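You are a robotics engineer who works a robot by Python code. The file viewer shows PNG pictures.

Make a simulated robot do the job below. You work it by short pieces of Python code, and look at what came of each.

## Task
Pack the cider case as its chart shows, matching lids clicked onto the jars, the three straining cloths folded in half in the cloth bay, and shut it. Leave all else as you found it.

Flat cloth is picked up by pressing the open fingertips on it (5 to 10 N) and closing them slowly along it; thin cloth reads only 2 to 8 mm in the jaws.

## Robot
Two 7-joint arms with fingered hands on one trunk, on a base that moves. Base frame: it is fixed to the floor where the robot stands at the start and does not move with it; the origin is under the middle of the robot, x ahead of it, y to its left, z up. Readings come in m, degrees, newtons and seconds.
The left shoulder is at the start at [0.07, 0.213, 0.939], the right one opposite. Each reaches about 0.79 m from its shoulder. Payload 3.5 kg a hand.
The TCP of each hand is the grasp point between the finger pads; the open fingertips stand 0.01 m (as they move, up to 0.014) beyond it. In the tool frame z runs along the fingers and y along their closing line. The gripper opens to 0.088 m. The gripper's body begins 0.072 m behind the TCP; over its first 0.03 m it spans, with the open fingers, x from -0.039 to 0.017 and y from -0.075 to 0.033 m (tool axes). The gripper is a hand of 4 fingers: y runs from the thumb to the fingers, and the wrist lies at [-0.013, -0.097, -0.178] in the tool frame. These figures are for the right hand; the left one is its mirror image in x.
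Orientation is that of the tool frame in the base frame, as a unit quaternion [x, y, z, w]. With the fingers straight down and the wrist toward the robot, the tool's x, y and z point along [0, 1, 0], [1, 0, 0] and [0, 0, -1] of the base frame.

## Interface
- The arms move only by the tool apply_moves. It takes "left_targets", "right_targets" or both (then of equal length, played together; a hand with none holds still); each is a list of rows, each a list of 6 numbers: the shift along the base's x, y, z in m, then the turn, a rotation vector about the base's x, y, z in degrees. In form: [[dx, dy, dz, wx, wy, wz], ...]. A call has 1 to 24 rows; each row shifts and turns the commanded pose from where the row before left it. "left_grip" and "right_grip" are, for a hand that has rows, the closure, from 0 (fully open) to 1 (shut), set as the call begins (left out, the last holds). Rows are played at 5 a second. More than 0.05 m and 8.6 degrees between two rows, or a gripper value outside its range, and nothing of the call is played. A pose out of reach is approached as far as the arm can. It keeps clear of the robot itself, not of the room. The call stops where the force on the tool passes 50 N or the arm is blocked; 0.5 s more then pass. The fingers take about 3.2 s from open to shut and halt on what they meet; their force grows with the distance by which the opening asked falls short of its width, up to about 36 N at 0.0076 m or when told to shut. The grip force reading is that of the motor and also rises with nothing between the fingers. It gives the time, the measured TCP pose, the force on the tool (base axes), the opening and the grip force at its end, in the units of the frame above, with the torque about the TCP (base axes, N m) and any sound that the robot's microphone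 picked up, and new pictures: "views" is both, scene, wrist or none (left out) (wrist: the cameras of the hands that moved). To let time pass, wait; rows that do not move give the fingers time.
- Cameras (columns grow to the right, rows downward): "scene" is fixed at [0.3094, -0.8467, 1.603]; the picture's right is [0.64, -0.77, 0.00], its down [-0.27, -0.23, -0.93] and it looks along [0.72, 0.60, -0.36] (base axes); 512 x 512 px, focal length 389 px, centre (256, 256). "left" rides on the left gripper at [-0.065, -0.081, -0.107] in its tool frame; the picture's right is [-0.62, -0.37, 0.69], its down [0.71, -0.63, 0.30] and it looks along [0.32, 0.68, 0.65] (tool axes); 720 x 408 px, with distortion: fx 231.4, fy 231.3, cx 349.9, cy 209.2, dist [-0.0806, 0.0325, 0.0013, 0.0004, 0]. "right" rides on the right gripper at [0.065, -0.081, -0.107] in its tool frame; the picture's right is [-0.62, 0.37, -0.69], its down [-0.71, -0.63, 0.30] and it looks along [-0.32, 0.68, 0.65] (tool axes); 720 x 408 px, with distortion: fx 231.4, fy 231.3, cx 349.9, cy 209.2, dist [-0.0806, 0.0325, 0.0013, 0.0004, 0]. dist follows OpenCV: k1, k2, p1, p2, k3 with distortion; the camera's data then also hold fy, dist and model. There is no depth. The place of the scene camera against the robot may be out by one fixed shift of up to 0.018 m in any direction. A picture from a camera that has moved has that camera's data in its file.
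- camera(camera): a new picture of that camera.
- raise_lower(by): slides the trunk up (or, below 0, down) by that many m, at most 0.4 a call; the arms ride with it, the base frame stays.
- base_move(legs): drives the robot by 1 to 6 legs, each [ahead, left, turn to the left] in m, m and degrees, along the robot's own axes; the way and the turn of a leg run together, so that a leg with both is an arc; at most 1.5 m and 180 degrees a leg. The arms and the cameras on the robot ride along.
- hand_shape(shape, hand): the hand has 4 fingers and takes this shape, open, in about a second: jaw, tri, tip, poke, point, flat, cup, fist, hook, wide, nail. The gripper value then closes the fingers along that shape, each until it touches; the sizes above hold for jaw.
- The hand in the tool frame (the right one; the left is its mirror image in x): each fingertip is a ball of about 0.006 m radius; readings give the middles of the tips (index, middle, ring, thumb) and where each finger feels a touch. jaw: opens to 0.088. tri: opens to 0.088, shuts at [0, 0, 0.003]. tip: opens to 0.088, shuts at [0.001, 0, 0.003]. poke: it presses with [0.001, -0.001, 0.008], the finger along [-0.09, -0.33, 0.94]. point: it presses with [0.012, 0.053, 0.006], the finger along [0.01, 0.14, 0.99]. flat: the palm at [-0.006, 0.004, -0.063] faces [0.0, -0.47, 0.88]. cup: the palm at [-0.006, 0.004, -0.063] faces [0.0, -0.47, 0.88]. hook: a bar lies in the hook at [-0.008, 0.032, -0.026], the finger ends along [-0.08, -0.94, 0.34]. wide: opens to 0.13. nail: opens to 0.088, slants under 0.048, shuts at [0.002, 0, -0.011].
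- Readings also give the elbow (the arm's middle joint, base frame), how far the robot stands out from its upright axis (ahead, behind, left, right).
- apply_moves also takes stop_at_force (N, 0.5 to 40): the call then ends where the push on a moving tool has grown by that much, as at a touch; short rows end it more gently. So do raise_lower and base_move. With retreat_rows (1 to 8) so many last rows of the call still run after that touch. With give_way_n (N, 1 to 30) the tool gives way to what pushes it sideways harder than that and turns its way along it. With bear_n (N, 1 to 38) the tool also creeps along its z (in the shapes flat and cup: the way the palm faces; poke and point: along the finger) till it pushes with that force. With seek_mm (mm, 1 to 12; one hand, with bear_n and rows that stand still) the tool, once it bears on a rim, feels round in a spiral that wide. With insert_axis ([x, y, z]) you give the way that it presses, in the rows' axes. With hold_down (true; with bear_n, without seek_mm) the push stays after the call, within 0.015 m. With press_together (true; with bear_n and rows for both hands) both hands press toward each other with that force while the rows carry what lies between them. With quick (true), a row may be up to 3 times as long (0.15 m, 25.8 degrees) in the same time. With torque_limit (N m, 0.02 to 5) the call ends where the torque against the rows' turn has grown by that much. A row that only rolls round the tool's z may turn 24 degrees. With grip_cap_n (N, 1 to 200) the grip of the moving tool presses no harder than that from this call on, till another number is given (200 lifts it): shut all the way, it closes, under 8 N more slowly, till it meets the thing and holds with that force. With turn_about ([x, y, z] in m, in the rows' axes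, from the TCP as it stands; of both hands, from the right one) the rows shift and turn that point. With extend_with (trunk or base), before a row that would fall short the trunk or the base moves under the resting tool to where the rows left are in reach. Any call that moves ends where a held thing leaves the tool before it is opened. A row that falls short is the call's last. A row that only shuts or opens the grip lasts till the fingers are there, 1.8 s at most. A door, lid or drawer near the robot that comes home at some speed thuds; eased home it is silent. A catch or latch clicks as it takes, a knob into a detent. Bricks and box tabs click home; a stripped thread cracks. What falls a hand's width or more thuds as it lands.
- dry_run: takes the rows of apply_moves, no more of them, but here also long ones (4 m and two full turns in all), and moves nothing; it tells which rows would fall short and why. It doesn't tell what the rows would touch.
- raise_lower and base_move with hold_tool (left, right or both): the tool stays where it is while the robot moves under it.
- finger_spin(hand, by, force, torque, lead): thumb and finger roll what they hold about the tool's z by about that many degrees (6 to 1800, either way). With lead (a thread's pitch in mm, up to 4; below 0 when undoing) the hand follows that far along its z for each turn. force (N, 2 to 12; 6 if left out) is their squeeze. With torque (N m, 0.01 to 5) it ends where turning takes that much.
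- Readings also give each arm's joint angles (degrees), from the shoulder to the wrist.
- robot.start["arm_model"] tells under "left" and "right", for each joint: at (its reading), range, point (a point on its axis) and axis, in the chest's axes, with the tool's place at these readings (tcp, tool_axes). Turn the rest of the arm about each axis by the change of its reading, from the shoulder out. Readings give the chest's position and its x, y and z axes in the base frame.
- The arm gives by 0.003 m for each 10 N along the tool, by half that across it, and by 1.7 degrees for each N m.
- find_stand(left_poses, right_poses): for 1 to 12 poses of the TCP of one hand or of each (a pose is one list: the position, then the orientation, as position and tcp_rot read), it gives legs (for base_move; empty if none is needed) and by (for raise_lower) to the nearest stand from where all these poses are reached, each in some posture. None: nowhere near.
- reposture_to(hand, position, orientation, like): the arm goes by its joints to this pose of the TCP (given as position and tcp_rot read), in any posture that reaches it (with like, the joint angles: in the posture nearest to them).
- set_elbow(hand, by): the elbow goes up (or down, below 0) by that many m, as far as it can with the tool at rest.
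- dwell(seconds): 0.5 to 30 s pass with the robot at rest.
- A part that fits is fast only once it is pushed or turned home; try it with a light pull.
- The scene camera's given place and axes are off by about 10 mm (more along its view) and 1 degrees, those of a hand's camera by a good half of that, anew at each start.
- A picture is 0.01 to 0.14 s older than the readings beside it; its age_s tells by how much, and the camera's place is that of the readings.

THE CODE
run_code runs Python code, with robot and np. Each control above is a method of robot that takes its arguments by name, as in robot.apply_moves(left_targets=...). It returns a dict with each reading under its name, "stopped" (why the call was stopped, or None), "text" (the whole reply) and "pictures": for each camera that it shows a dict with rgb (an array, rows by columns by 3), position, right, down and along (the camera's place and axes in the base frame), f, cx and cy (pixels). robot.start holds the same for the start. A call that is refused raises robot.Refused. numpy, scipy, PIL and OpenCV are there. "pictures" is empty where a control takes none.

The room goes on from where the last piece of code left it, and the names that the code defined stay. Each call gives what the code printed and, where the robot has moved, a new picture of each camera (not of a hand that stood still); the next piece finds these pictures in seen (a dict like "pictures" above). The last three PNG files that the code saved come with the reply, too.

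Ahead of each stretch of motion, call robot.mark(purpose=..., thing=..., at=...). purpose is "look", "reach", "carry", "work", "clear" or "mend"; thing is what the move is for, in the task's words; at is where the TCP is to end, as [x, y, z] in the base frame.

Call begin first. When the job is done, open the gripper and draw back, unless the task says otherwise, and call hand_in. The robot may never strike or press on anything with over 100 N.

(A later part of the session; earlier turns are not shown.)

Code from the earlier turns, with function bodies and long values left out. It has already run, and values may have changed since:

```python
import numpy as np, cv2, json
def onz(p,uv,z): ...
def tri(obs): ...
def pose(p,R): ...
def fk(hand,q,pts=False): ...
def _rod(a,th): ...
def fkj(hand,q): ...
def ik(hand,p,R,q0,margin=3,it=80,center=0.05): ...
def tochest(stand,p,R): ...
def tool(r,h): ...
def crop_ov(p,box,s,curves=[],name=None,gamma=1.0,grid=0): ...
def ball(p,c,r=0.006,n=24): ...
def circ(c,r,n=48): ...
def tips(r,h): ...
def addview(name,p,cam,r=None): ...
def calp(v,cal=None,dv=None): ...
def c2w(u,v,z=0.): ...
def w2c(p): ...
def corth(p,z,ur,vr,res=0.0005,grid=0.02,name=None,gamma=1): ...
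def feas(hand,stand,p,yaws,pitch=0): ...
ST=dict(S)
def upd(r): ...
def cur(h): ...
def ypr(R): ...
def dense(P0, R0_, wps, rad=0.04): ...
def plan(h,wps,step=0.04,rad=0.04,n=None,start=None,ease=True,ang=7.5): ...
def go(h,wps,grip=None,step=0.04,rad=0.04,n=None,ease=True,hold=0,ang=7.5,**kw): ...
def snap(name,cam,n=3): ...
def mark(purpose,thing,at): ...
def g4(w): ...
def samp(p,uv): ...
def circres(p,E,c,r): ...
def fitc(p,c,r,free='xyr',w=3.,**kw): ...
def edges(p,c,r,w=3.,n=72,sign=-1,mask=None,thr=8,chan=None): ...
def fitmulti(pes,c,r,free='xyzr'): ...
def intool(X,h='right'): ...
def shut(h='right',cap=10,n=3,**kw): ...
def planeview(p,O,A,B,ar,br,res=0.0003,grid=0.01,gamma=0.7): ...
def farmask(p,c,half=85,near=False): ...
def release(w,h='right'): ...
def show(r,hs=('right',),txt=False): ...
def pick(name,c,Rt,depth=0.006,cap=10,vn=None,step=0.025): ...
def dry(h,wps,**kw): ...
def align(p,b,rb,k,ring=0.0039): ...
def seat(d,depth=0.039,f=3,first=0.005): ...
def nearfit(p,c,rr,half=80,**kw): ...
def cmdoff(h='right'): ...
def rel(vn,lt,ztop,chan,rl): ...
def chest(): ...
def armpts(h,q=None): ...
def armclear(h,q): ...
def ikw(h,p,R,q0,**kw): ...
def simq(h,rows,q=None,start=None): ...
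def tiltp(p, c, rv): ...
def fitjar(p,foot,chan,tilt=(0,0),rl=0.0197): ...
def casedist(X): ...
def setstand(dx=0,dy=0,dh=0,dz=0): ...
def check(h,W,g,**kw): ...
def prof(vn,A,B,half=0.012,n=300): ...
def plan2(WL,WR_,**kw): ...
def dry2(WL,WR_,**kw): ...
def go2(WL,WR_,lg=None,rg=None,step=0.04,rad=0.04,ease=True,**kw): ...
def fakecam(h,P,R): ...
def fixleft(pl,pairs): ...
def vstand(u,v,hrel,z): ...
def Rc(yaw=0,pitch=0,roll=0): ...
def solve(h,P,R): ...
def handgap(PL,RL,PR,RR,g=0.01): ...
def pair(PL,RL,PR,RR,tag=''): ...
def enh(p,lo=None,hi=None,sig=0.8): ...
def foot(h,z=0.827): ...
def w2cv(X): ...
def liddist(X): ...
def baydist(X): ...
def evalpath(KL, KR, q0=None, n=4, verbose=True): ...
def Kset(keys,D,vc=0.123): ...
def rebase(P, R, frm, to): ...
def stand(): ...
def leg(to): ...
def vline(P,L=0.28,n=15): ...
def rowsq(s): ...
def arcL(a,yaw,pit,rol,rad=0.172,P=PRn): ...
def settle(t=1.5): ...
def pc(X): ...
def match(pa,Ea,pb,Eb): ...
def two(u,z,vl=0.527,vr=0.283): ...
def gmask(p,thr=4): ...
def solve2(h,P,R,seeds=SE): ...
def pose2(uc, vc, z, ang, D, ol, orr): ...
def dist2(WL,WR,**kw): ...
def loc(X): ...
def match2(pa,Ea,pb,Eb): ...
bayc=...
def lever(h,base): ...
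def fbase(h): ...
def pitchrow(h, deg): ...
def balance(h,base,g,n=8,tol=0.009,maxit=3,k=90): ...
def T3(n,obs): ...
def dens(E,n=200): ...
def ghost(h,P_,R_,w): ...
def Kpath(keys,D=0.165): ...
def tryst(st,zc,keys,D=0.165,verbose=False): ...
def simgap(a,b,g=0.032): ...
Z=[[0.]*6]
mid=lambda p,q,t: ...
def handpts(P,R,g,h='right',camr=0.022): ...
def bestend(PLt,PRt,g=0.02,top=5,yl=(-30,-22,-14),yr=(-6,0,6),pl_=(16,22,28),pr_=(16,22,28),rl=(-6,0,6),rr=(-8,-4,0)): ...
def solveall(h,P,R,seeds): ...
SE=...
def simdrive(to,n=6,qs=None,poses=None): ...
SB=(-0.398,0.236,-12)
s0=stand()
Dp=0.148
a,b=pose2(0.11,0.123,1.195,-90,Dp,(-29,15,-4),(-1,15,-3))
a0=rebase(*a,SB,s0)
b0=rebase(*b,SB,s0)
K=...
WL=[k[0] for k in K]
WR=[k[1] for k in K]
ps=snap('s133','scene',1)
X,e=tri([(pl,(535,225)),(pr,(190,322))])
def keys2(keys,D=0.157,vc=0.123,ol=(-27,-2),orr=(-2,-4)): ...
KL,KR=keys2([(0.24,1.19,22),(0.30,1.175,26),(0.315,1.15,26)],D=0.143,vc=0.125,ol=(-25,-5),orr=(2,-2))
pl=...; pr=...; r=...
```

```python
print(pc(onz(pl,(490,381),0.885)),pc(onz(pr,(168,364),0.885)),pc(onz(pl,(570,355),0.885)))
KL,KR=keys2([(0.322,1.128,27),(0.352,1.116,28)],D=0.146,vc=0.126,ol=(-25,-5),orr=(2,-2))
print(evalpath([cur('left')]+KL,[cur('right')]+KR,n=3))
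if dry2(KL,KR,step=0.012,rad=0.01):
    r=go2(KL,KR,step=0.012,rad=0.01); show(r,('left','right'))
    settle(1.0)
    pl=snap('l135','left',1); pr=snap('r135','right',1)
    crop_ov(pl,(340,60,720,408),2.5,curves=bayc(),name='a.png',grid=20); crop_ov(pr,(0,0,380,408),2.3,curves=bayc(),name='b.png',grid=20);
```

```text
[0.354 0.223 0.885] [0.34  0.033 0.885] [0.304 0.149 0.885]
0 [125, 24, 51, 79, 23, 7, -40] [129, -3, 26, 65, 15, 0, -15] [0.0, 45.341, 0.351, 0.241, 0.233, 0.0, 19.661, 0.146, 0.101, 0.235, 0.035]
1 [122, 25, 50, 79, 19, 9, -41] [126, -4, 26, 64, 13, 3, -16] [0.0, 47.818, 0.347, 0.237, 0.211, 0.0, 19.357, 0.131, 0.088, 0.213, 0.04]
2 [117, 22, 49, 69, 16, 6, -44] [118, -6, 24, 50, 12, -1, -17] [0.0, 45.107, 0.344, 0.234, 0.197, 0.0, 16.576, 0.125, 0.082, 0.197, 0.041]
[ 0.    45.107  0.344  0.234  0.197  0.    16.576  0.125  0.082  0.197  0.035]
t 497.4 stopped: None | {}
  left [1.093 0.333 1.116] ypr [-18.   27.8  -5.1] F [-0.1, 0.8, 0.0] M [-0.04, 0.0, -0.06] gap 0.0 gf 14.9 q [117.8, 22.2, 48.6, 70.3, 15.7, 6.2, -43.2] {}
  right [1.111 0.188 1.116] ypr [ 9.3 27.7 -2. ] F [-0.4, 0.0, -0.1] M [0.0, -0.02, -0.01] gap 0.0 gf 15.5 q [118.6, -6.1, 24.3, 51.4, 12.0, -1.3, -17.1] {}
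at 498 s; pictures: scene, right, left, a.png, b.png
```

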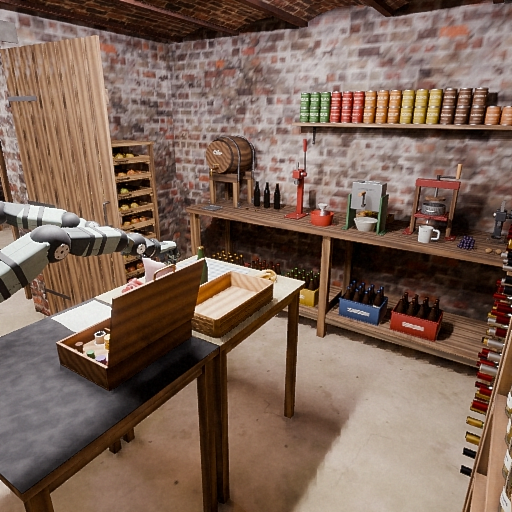

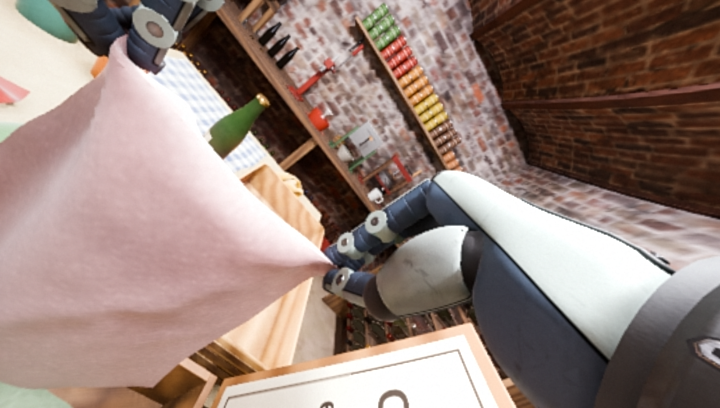

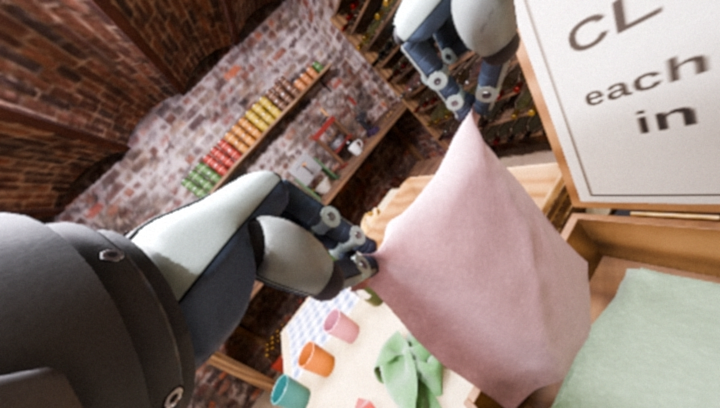

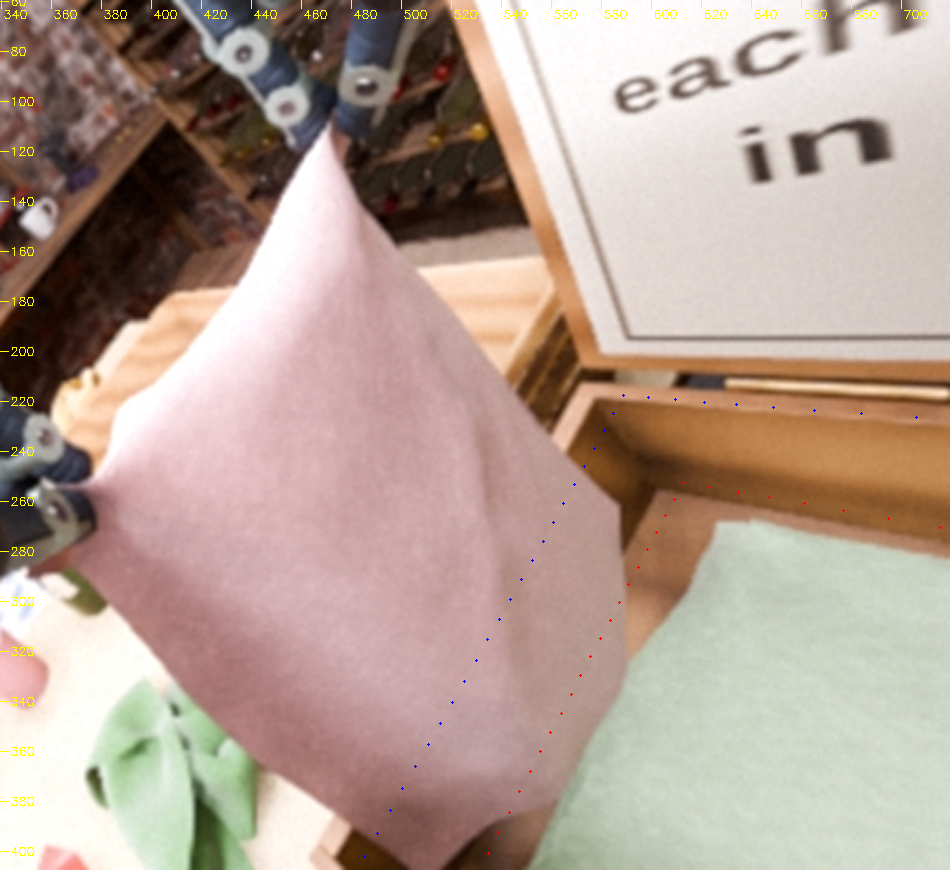

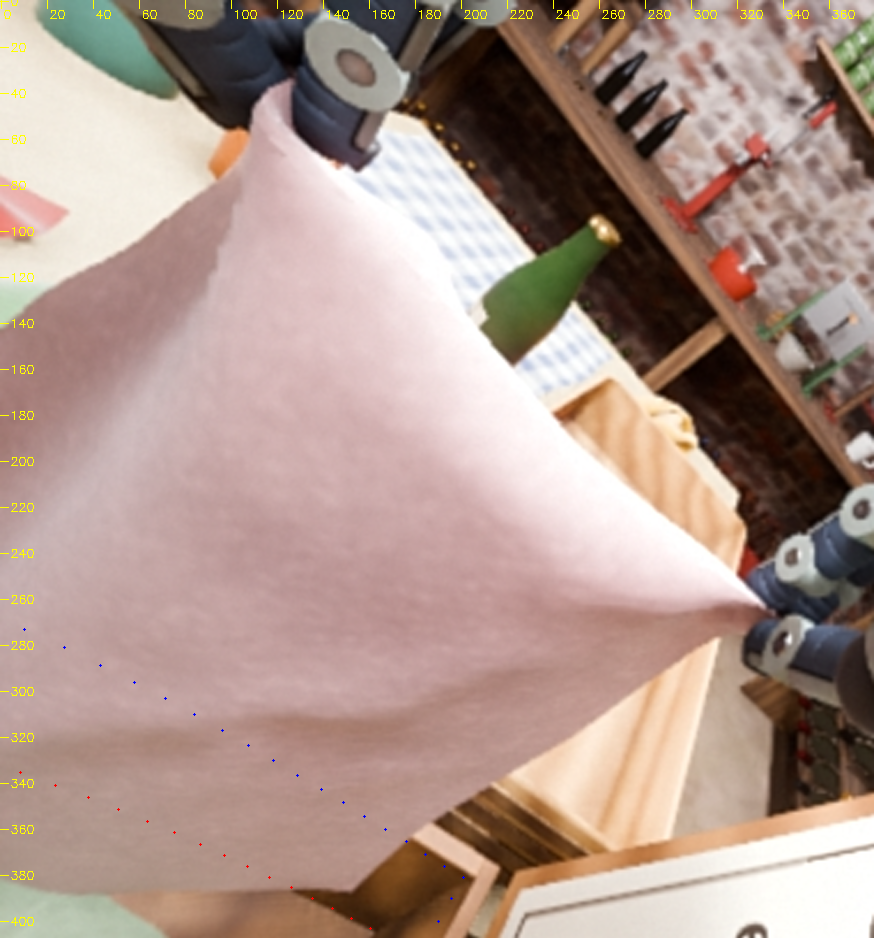

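```python
X,e=tri([(pl,(587,262)),(pr,(152,387))]); print(pc(X),e)
for z in (0.85,0.86,0.87): print(z,pc(onz(pl,(587,262),z)),pc(onz(pr,(152,387),z)),'| L',pc(onz(pl,(510,408),z)),'mid',pc(onz(pl,(565,380),z)),pc(onz(pl,(590,325),z)),pc(onz(pr,(25,388),z)))
```

```text
[0.375 0.027 0.833] [[5.3, 0.7], [2.9, -5.4]]
0.85 [0.372 0.036 0.85 ] [0.364 0.03  0.85 ] | L [0.37  0.229 0.85 ] mid [0.344 0.172 0.85 ] [0.346 0.109 0.85 ] [0.337 0.107 0.85 ]
0.86 [0.367 0.041 0.86 ] [0.36  0.033 0.86 ] | L [0.365 0.229 0.86 ] mid [0.34  0.173 0.86 ] [0.342 0.112 0.86 ] [0.334 0.108 0.86 ]
0.87 [0.362 0.046 0.87 ] [0.356 0.036 0.87 ] | L [0.361 0.228 0.87 ] mid [0.336 0.174 0.87 ] [0.338 0.114 0.87 ] [0.331 0.108 0.87 ]
at 498 s; pictures: none, as the robot has not moved
```

```python
KL,KR=keys2([(0.354,1.103,28),(0.322,1.082,26),(0.283,1.054,21),(0.236,1.007,13),(0.19,0.965,6)],D=0.146,vc=0.122,ol=(-26,-5),orr=(2,-2))
print(evalpath([cur('left')]+KL,[cur('right')]+KR,n=3))
mark('work','pink straining cloth',KR[-1][0])
if dry2(KL,KR,step=0.016,rad=0.012):
    r=go2(KL,KR,step=0.016,rad=0.012); show(r,('left','right'))
    pl=snap('l136','left',2); pr=snap('r136','right',2)
    crop_ov(pl,(330,60,560,330),3.5,name='a.png',grid=20); crop_ov(pr,(0,0,380,330),2.8,name='b.png',grid=20);
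```

```text
0 [117, 22, 49, 69, 15, 6, -43] [118, -6, 24, 50, 12, -2, -17] [0.0, 44.941, 0.344, 0.234, 0.197, 0.0, 16.56, 0.124, 0.082, 0.197, 0.041]
1 [115, 22, 48, 68, 13, 6, -44] [116, -6, 24, 50, 11, 0, -17] [0.0, 44.531, 0.338, 0.226, 0.184, 0.0, 16.794, 0.116, 0.073, 0.184, 0.043]
2 [117, 24, 48, 78, 15, 11, -43] [121, -4, 24, 64, 12, 6, -16] [0.0, 47.245, 0.332, 0.22, 0.167, 0.0, 19.372, 0.111, 0.068, 0.167, 0.042]
3 [119, 25, 48, 87, 20, 14, -40] [125, -2, 25, 75, 14, 8, -15] [0.0, 48.457, 0.323, 0.211, 0.14, 0.0, 21.185, 0.106, 0.063, 0.141, 0.039]
4 [118, 25, 47, 94, 25, 15, -35] [125, -1, 25, 84, 15, 8, -13] [0.0, 47.809, 0.308, 0.197, 0.097, 0.0, 22.219, 0.098, 0.055, 0.097, 0.034]
5 [116, 23, 47, 99, 30, 16, -30] [125, 0, 25, 91, 17, 9, -12] [0.0, 44.792, 0.293, 0.183, 0.06, 0.0, 22.881, 0.089, 0.045, 0.061, 0.028]
[ 0.    44.531  0.293  0.183  0.06   0.    16.56   0.089  0.045  0.061  0.028]
t 502.6 stopped: None | {}
  left [0.932 0.309 0.965] ypr [-19.2   5.7  -5.2] F [0.5, -0.3, -0.4] M [0.01, 0.02, -0.01] gap 0.0 gf 14.8 q [116.8, 23.5, 47.1, 99.7, 29.6, 16.0, -29.3] {}
  right [0.951 0.165 0.965] ypr [ 8.9  6.1 -2. ] F [-0.2, 0.3, 0.2] M [-0.02, 0.0, -0.02] gap 0.0 gf 14.8 q [125.1, 0.4, 25.1, 91.6, 17.3, 9.1, -12.2] {}
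at 503 s; pictures: scene, right, left, a.png, b.png
```

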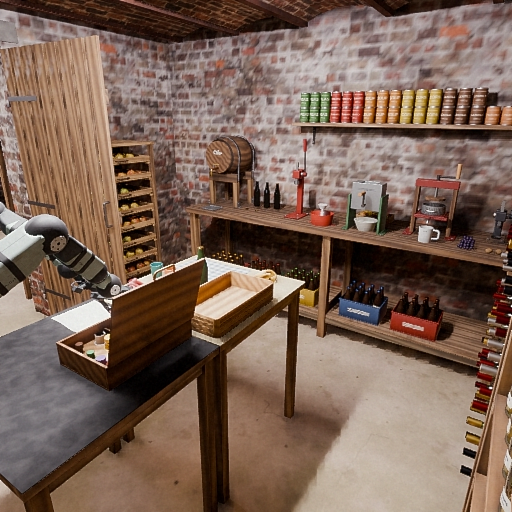

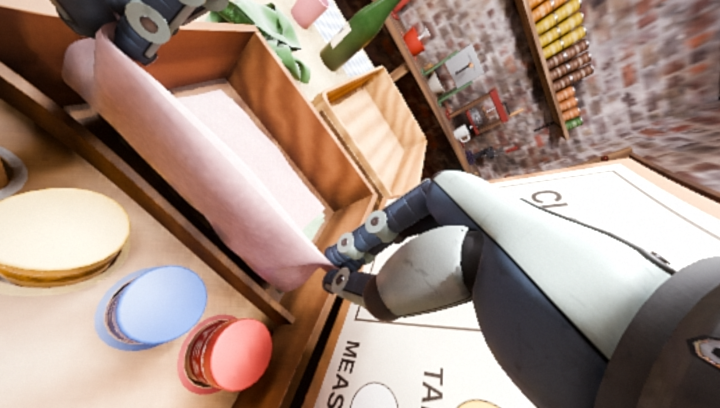

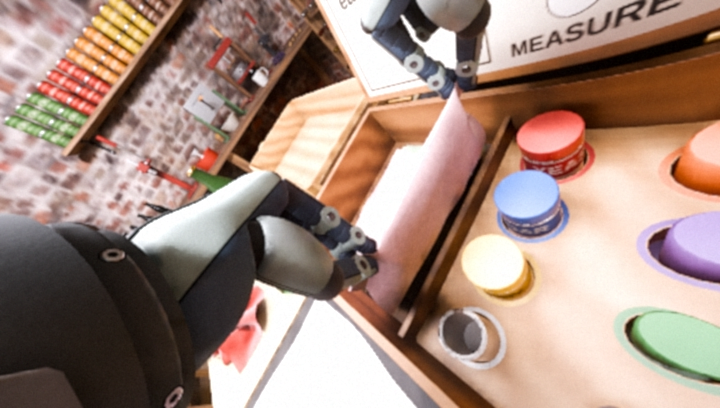

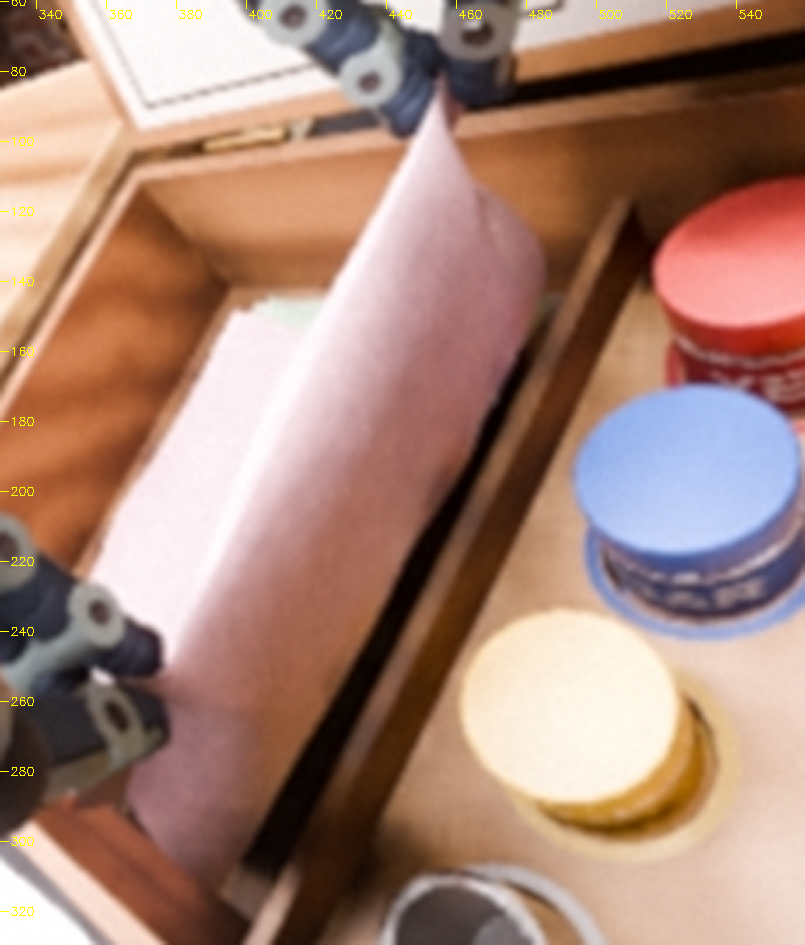

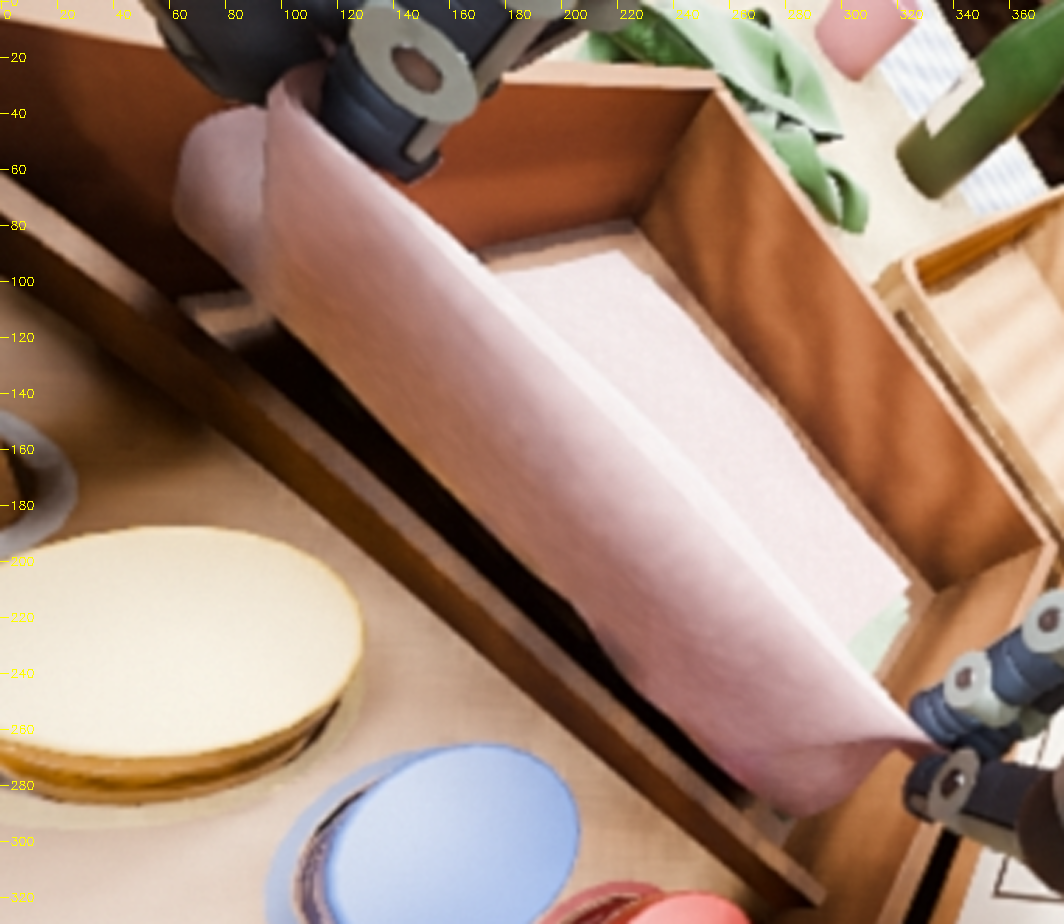

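```python
print('hem',pc(onz(pr,(221,89),0.84)),pc(onz(pr,(324,208),0.84)),pc(onz(pr,(277,145),0.84)),'L',pc(onz(pl,(396,148),0.84)),'sides',pc(onz(pr,(178,96),0.84)),pc(onz(pr,(303,230),0.84)))
KL=[];KR=[]; Dp=0.146
for (u,z,pL,pR,t) in [(0.225,0.948,11,9,0.3),(0.268,0.92,18,13,0.7),(0.305,0.89,23,17,1)]:
    vc=0.122+0.002*t
    KL.append((c2w(u,vc+Dp/2,z),Rc(-26,pL,-5+5*t))); KR.append((c2w(u,vc-Dp/2,z),Rc(2,pR,-2-2*t)))
E=[(c2w(0.322,0.197,0.872),Rc(-26,25,1)),(c2w(0.32,0.051,0.872),Rc(2,19,-4))]
print(evalpath([cur('left')]+KL+[E[0]],[cur('right')]+KR+[E[1]],n=3))
mark('work','pink straining cloth',E[1][0])
if dry2(KL,KR,step=0.016,rad=0.02):
    r=go2(KL,KR,step=0.016,rad=0.02); show(r,('left','right'))
    pl=snap('l137','left',2); pr=snap('r137','right',2)
    crop_ov(pl,(300,0,720,408),2.3,curves=bayc(),name='a.png',grid=20); crop_ov(pr,(0,0,420,408),2.3,curves=bayc(),name='b.png',grid=20);
```

```text
hem [0.337 0.225 0.84 ] [0.344 0.028 0.84 ] [0.352 0.136 0.84 ] L [0.349 0.032 0.84 ] sides [0.281 0.229 0.84 ] [0.287 0.034 0.84 ]
0 [116, 23, 47, 99, 29, 16, -30] [125, 0, 25, 91, 17, 9, -12] [0.0, 45.036, 0.293, 0.183, 0.061, 0.0, 23.179, 0.089, 0.044, 0.061, 0.029]
1 [112, 22, 45, 93, 23, 20, -35] [118, -2, 24, 81, 16, 9, -14] [0.0, 45.392, 0.288, 0.18, 0.046, 0.0, 20.865, 0.085, 0.041, 0.048, 0.029]
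2 [104, 20, 42, 84, 12, 24, -42] [108, -5, 22, 67, 14, 9, -16] [0.0, 43.449, 0.28, 0.175, 0.031, 0.0, 17.658, 0.078, 0.034, 0.032, 0.03]
3 [96, 17, 40, 72, 3, 25, -46] [97, -8, 20, 49, 12, 8, -18] [0.0, 40.144, 0.27, 0.171, 0.013, 0.0, 14.522, 0.069, 0.026, 0.021, 0.029]
4 [92, 15, 39, 64, -1, 24, -48] [89, -10, 19, 38, 10, 6, -19] [0.0, 37.694, 0.264, 0.17, 0.002, 0.0, 12.952, 0.063, 0.02, 0.006, 0.028]
[ 0.    37.694  0.264  0.17   0.002  0.    12.952  0.063  0.02   0.006  0.028]
t 505.3 stopped: None | {}
  left [1.046 0.325 0.889] ypr [-19.3  23.1   0.1] F [-0.3, 0.6, 0.1] M [-0.04, -0.02, -0.04] gap 0.0 gf 15.1 q [97.0, 17.3, 39.5, 72.8, 2.6, 25.5, -46.5] {}
  right [1.064 0.181 0.89 ] ypr [ 8.9 17.  -3.8] F [-0.4, -0.1, 0.3] M [0.02, 0.0, 0.01] gap 0.0 gf 15.2 q [97.9, -8.3, 19.7, 51.4, 11.5, 9.0, -17.3] {}
at 505 s; pictures: scene, right, left, a.png, b.png
```

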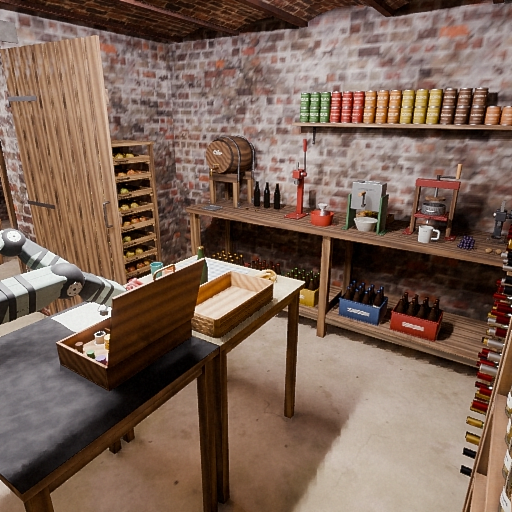

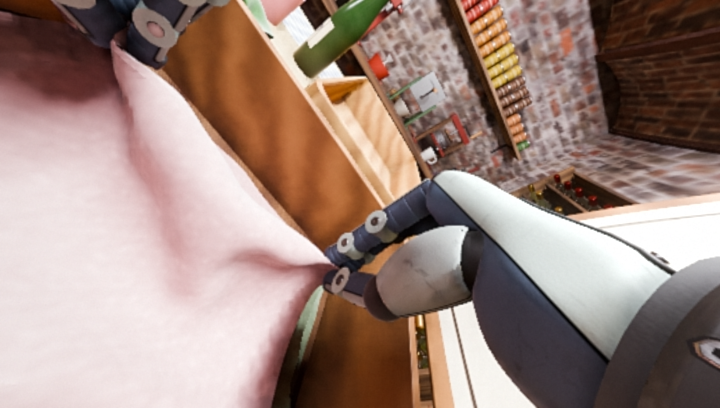

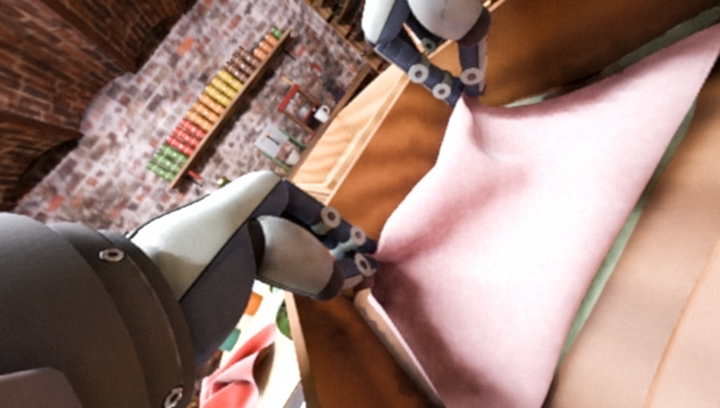

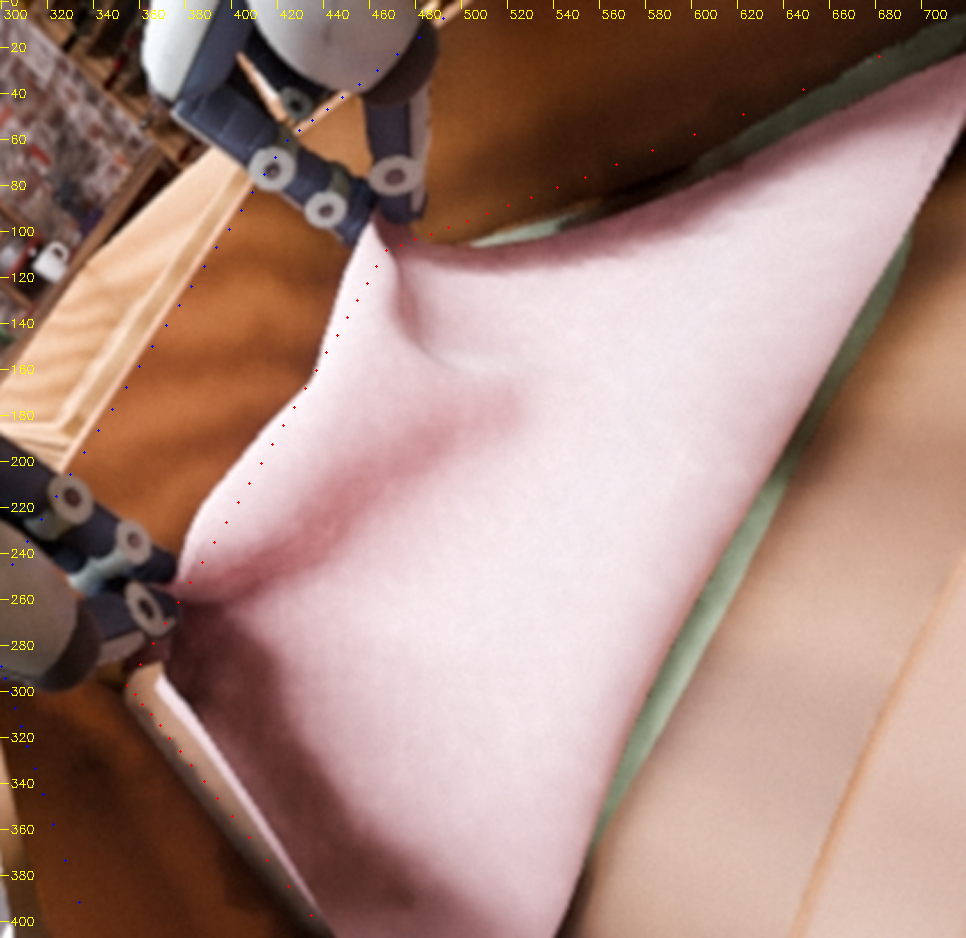

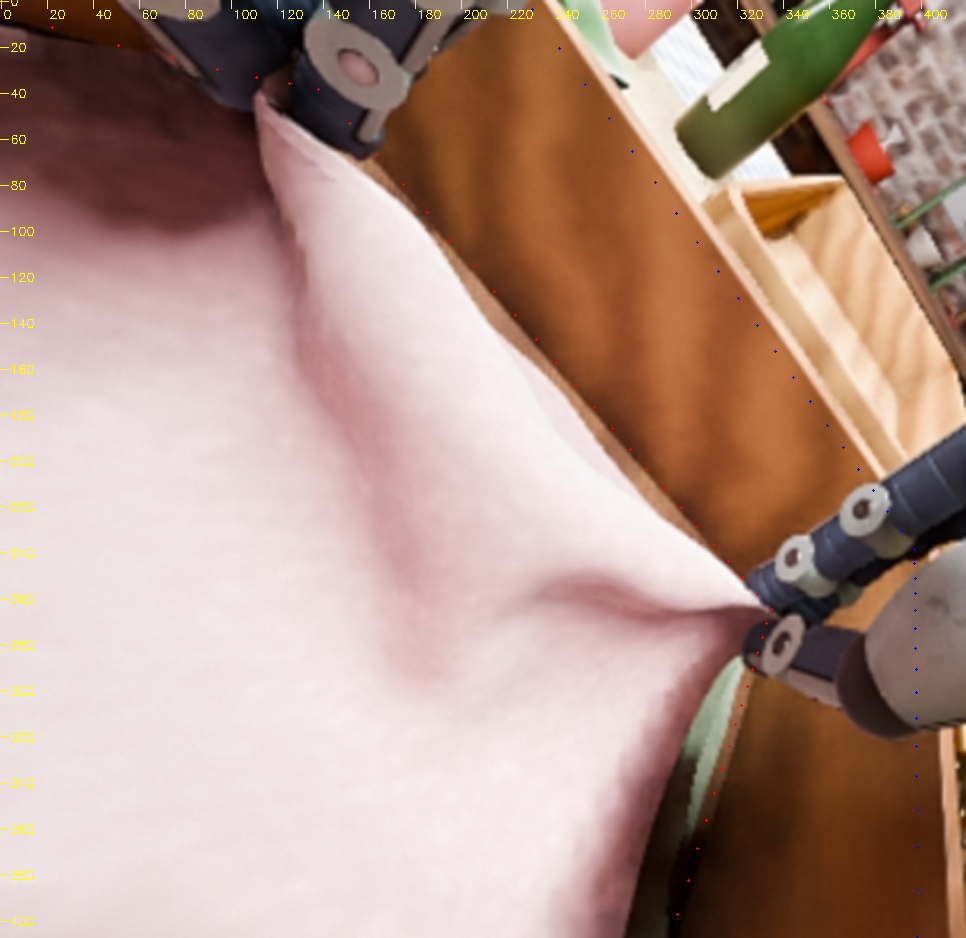

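```python
for uv in [(540,405),(570,320),(600,265),(650,185),(718,58)]:
    print(uv,pc(onz(pl,uv,0.842)),pc(onz(pl,uv,0.848)))
print('lower corner',pc(onz(pl,(368,292),0.84)))
```

```text
(540, 405) [0.212 0.206 0.842] [0.21  0.205 0.848]
(570, 320) [0.215 0.173 0.842] [0.212 0.174 0.848]
(600, 265) [0.214 0.149 0.842] [0.212 0.151 0.848]
(650, 185) [0.212 0.111 0.842] [0.21  0.116 0.848]
(718, 58) [0.215 0.05  0.842] [0.213 0.057 0.848]
lower corner [0.343 0.223 0.84 ]
at 505 s; pictures: none, as the robot has not moved
```

```python
KL=[(c2w(0.318,0.1975,0.874),Rc(-26,25,1))]; KR=[(c2w(0.318,0.0515,0.874),Rc(2,19,-4))]
r=go2(KL,KR,step=0.008,ease=False,stop_at_force=5); show(r,('left','right'))
if not r['stopped']:
    mark('clear','pink straining cloth',c2w(0.31,0.05,0.91))
    r=upd(robot.apply_moves(left_targets=Z*4,right_targets=Z*4,left_grip=g4(0.021),right_grip=g4(0.021))); show(r,('left','right'))
    pl=snap('l138','left',1); pr=snap('r138','right',1)
    crop_ov(pl,(300,0,720,408),2.3,name='a.png',grid=20); crop_ov(pr,(0,0,420,408),2.3,name='b.png',grid=20);
```

```text
t 507.0 stopped: None | {}
  left [1.059 0.328 0.874] ypr [-18.9  25.1   1.1] F [-0.3, 0.7, 0.2] M [-0.03, -0.02, -0.05] gap 0.0 gf 15.2 q [93.2, 15.4, 38.5, 67.1, -0.2, 25.9, -47.2] {}
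  right [1.076 0.182 0.874] ypr [ 8.7 19.  -4.2] F [-0.3, 0.0, 0.0] M [0.0, -0.01, -0.01] gap 0.0 gf 15.1 q [91.9, -9.8, 18.5, 42.6, 10.8, 8.6, -18.0] {}
t 508.6 stopped: None | {}
  left [1.059 0.328 0.874] ypr [-18.8  25.    1.2] F [-0.3, 0.8, 0.3] M [-0.04, -0.02, -0.06] gap 0.0203 gf 0.1 q [93.2, 15.4, 38.5, 67.1, -0.2, 25.9, -47.2] {'left_mean force': [-0.37, 0.71, 0.18]}
  right [1.076 0.182 0.874] ypr [ 8.6 19.1 -4.2] F [-0.3, 0.0, 0.2] M [0.0, -0.01, -0.01] gap 0.0203 gf 0.1 q [91.9, -9.8, 18.5, 42.6, 10.8, 8.6, -18.0] {'right_mean force': [-0.25, 0.1, 0.21]}
at 509 s; pictures: scene, right, left, a.png, b.png
```

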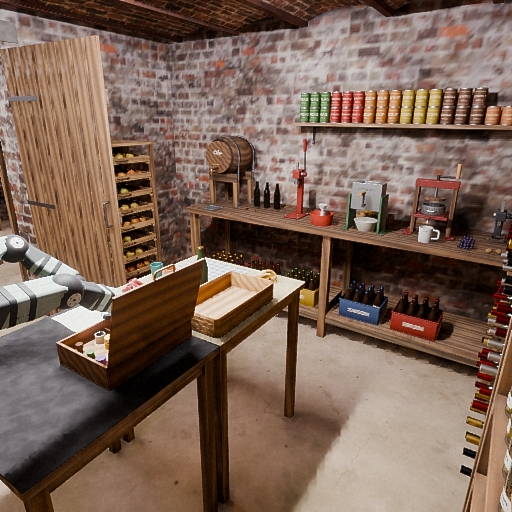

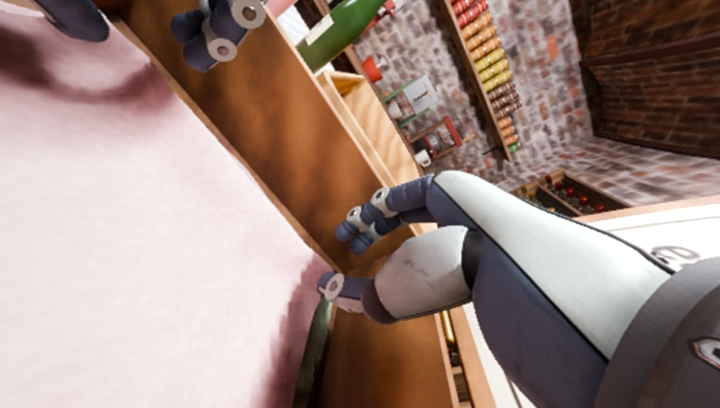

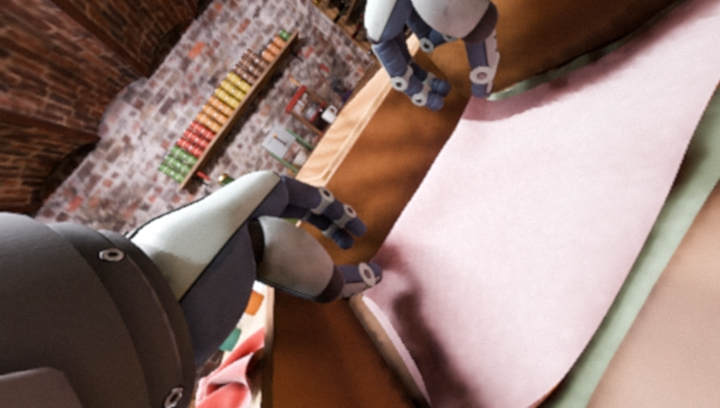

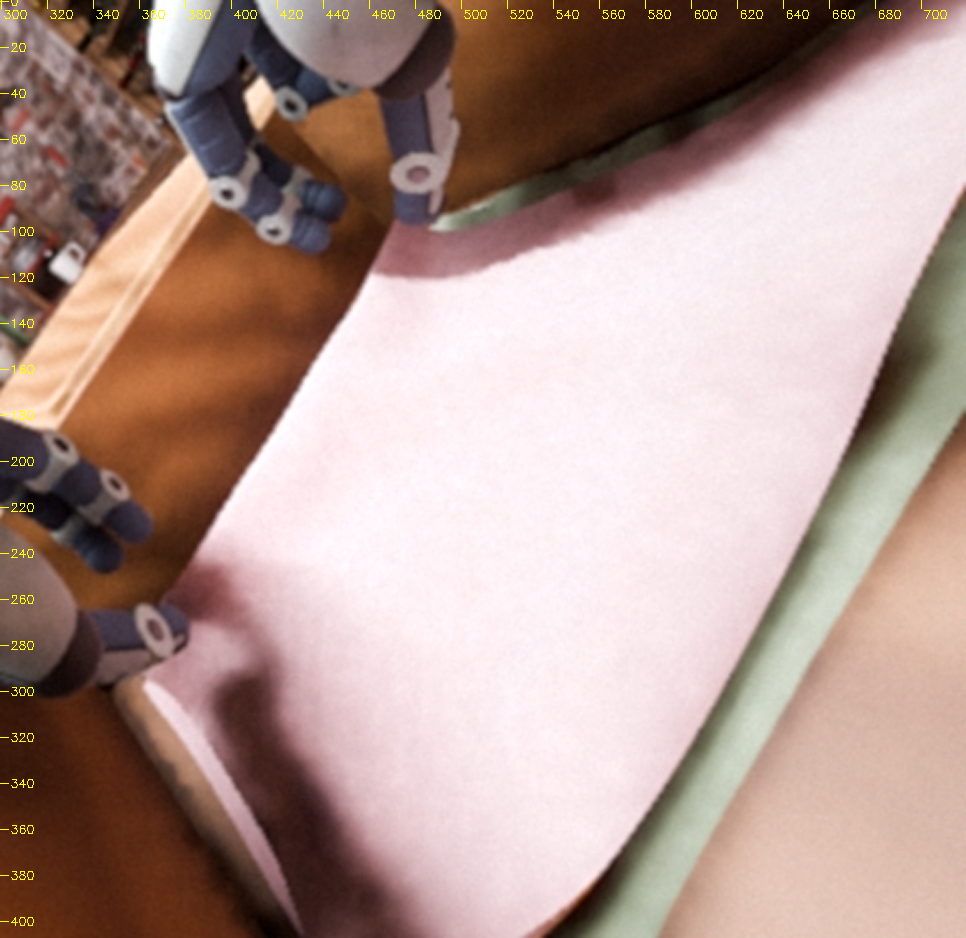

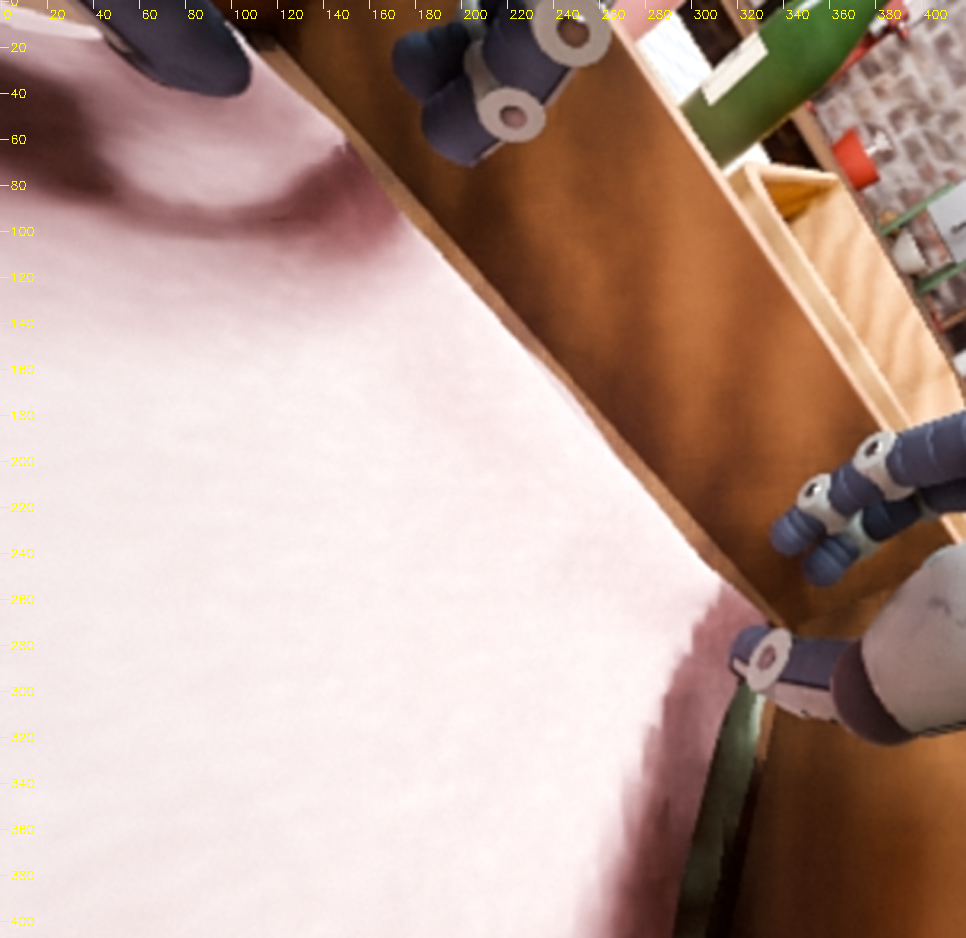

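```python
print(stand(),pc(cur('left')[0]),pc(cur('right')[0]),ST['left_finger_gap'],ST['right_finger_gap'])
print('top edge',pc(onz(pl,(468,100),0.845)),pc(onz(pl,(420,185),0.845)),pc(onz(pl,(372,258),0.845)),'fold',pc(onz(pl,(600,330),0.846)),pc(onz(pl,(670,190),0.846)),pc(onz(pl,(715,90),0.846)))
sv=(ST['chest position'],ST['chest axes'])
aW=(c2w(0.337,0.308,0.835),Rc(-104)); bW=(c2w(0.179,0.308,0.835),Rc(-76))
s0=stand()
for st in [(-0.08,0.82,-58),(-0.03,0.80,-60),(0.0,0.80,-62),(0.05,0.82,-68)]:
    vstand(*st,1.2)
    print(st,solveall('left',*aW,SE),solveall('right',*bW,SE))
    ST['chest position'],ST['chest axes']=sv
    a=rebase(*aW,st,s0); b=rebase(*bW,st,s0); print('   here',pc(a[0]),pc(b[0]),dry2([(a[0]+[0,0,0.15],a[1]),a],[(b[0]+[0,0,0.15],b[1]),b]))
ps=snap('s139','scene',2)
for uv in [(47,314),(75,300),(125,283)]: print('door foot',pc(onz(ps,uv,0.0)))
```

```text
(np.float64(-0.40275324179094424), np.float64(0.2360954599878728), -12.0) [0.318 0.198 0.874] [0.318 0.051 0.874] 0.0203 0.0203
top edge [0.348 0.034 0.845] [0.344 0.127 0.845] [0.348 0.198 0.845] fold [0.214 0.176 0.846] [0.215 0.129 0.846] [0.218 0.092 0.846]
(-0.08, 0.82, -58) (np.float64(0.0), 31, [90, 8, 34, 46, 3, -22, -62]) (np.float64(0.0), 22, [95, -1, 50, 74, 57, 22, 7])
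   here [0.255 0.18  0.835] [0.145 0.067 0.835] True
(-0.03, 0.8, -60) (np.float64(0.0), 37, [96, 14, 38, 68, 7, -8, -63]) (np.float64(0.0), 25, [98, 2, 47, 89, 57, 27, 15])
   here [0.208 0.18  0.835] [0.103 0.062 0.835] True
(0.0, 0.8, -62) (np.float64(0.0), 38, [97, 15, 39, 74, 9, -2, -62]) (np.float64(0.0), 27, [99, 4, 47, 94, 56, 29, 15])
   here [0.191 0.178 0.835] [0.089 0.057 0.835] True
(0.05, 0.82, -68) (np.float64(0.0), 40, [98, 17, 41, 80, 13, 5, -58]) (np.float64(0.0), 31, [99, 8, 48, 94, 52, 31, 4])
   here [0.182 0.188 0.835] [0.094 0.057 0.835] True
door foot [0.959 2.21  0.   ]
door foot [1.251 2.254 0.   ]
door foot [ 1.761  2.184 -0.   ]
at 509 s; pictures: scene
```

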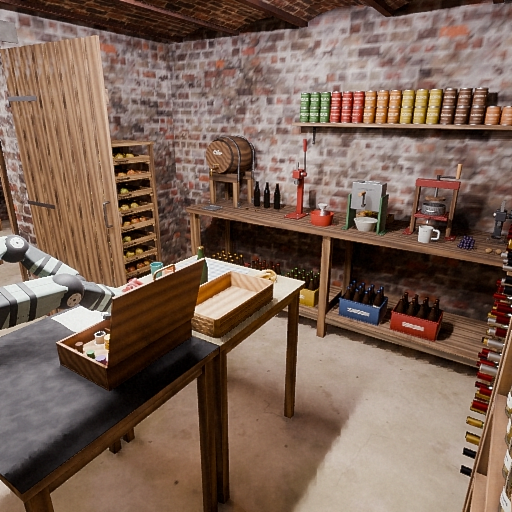

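```python
WL=[(c2w(0.308,0.196,0.915),Rc(-27,23,1)),(c2w(0.255,0.195,0.985),Rc(-38,10,0)),(c2w(0.215,0.195,1.02),Rc(-50,0,0))]
WR=[(c2w(0.305,0.053,0.915),Rc(1,17,-4)),(c2w(0.21,0.06,0.985),Rc(-10,8,-2)),(c2w(0.12,0.065,1.02),Rc(-22,0,0))]
o=evalpath([cur('left')]+WL,[cur('right')]+WR,n=4); print(o)
mark('clear','pink straining cloth',WR[-1][0])
if o[-1]>0.015 and dry2(WL,WR,step=0.035,rad=0.03):
    r=go2(WL,WR,step=0.035,rad=0.03); show(r,('left','right'))
    pl=snap('l140','left',2); pr=snap('r140','right',2)
    corth(pl,0.844,(0.15,0.39),(-0.02,0.27),res=0.0004,name='a.png'); corth(pr,0.844,(0.15,0.39),(-0.02,0.27),res=0.0004,name='b.png');
```

```text
0 [93, 15, 39, 66, 0, 25, -47] [91, -10, 18, 41, 11, 7, -18] [0.0, 38.077, 0.265, 0.171, 0.002, 0.0, 12.957, 0.065, 0.022, 0.008, 0.027]
1 [100, 18, 40, 74, 5, 24, -46] [101, -9, 21, 53, 14, 8, -16] [0.0, 40.576, 0.276, 0.174, 0.03, 0.0, 14.403, 0.08, 0.036, 0.033, 0.025]
2 [116, 21, 41, 84, 17, 4, -46] [124, -5, 31, 85, 32, 7, 0] [0.0, 43.811, 0.304, 0.183, 0.076, 0.0, 18.325, 0.121, 0.056, 0.083, 0.016]
3 [123, 19, 41, 84, 21, -15, -51] [136, -1, 39, 103, 44, 0, 17] [0.0, 42.195, 0.312, 0.184, 0.11, 0.0, 22.029, 0.144, 0.061, 0.114, 0.029]
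[ 0.    38.077  0.265  0.171  0.002  0.    12.957  0.065  0.022  0.008  0.016]
t 510.9 stopped: None | {}
  left [0.957 0.312 1.02 ] ypr [-43.2  -0.1  -0.2] F [0.8, -0.7, -0.8] M [0.04, 0.04, -0.02] gap 0.0203 gf 0.0 q [123.4, 19.2, 41.0, 84.4, 21.4, -14.7, -51.3] {}
  right [0.878 0.172 1.021] ypr [-15.  -0.   0.] F [0.0, 0.1, 0.1] M [-0.01, 0.01, -0.01] gap 0.0203 gf 0.2 q [136.4, -0.5, 39.1, 103.3, 44.4, -0.2, 17.0] {}
at 511 s; pictures: scene, right, left, a.png, b.png
```

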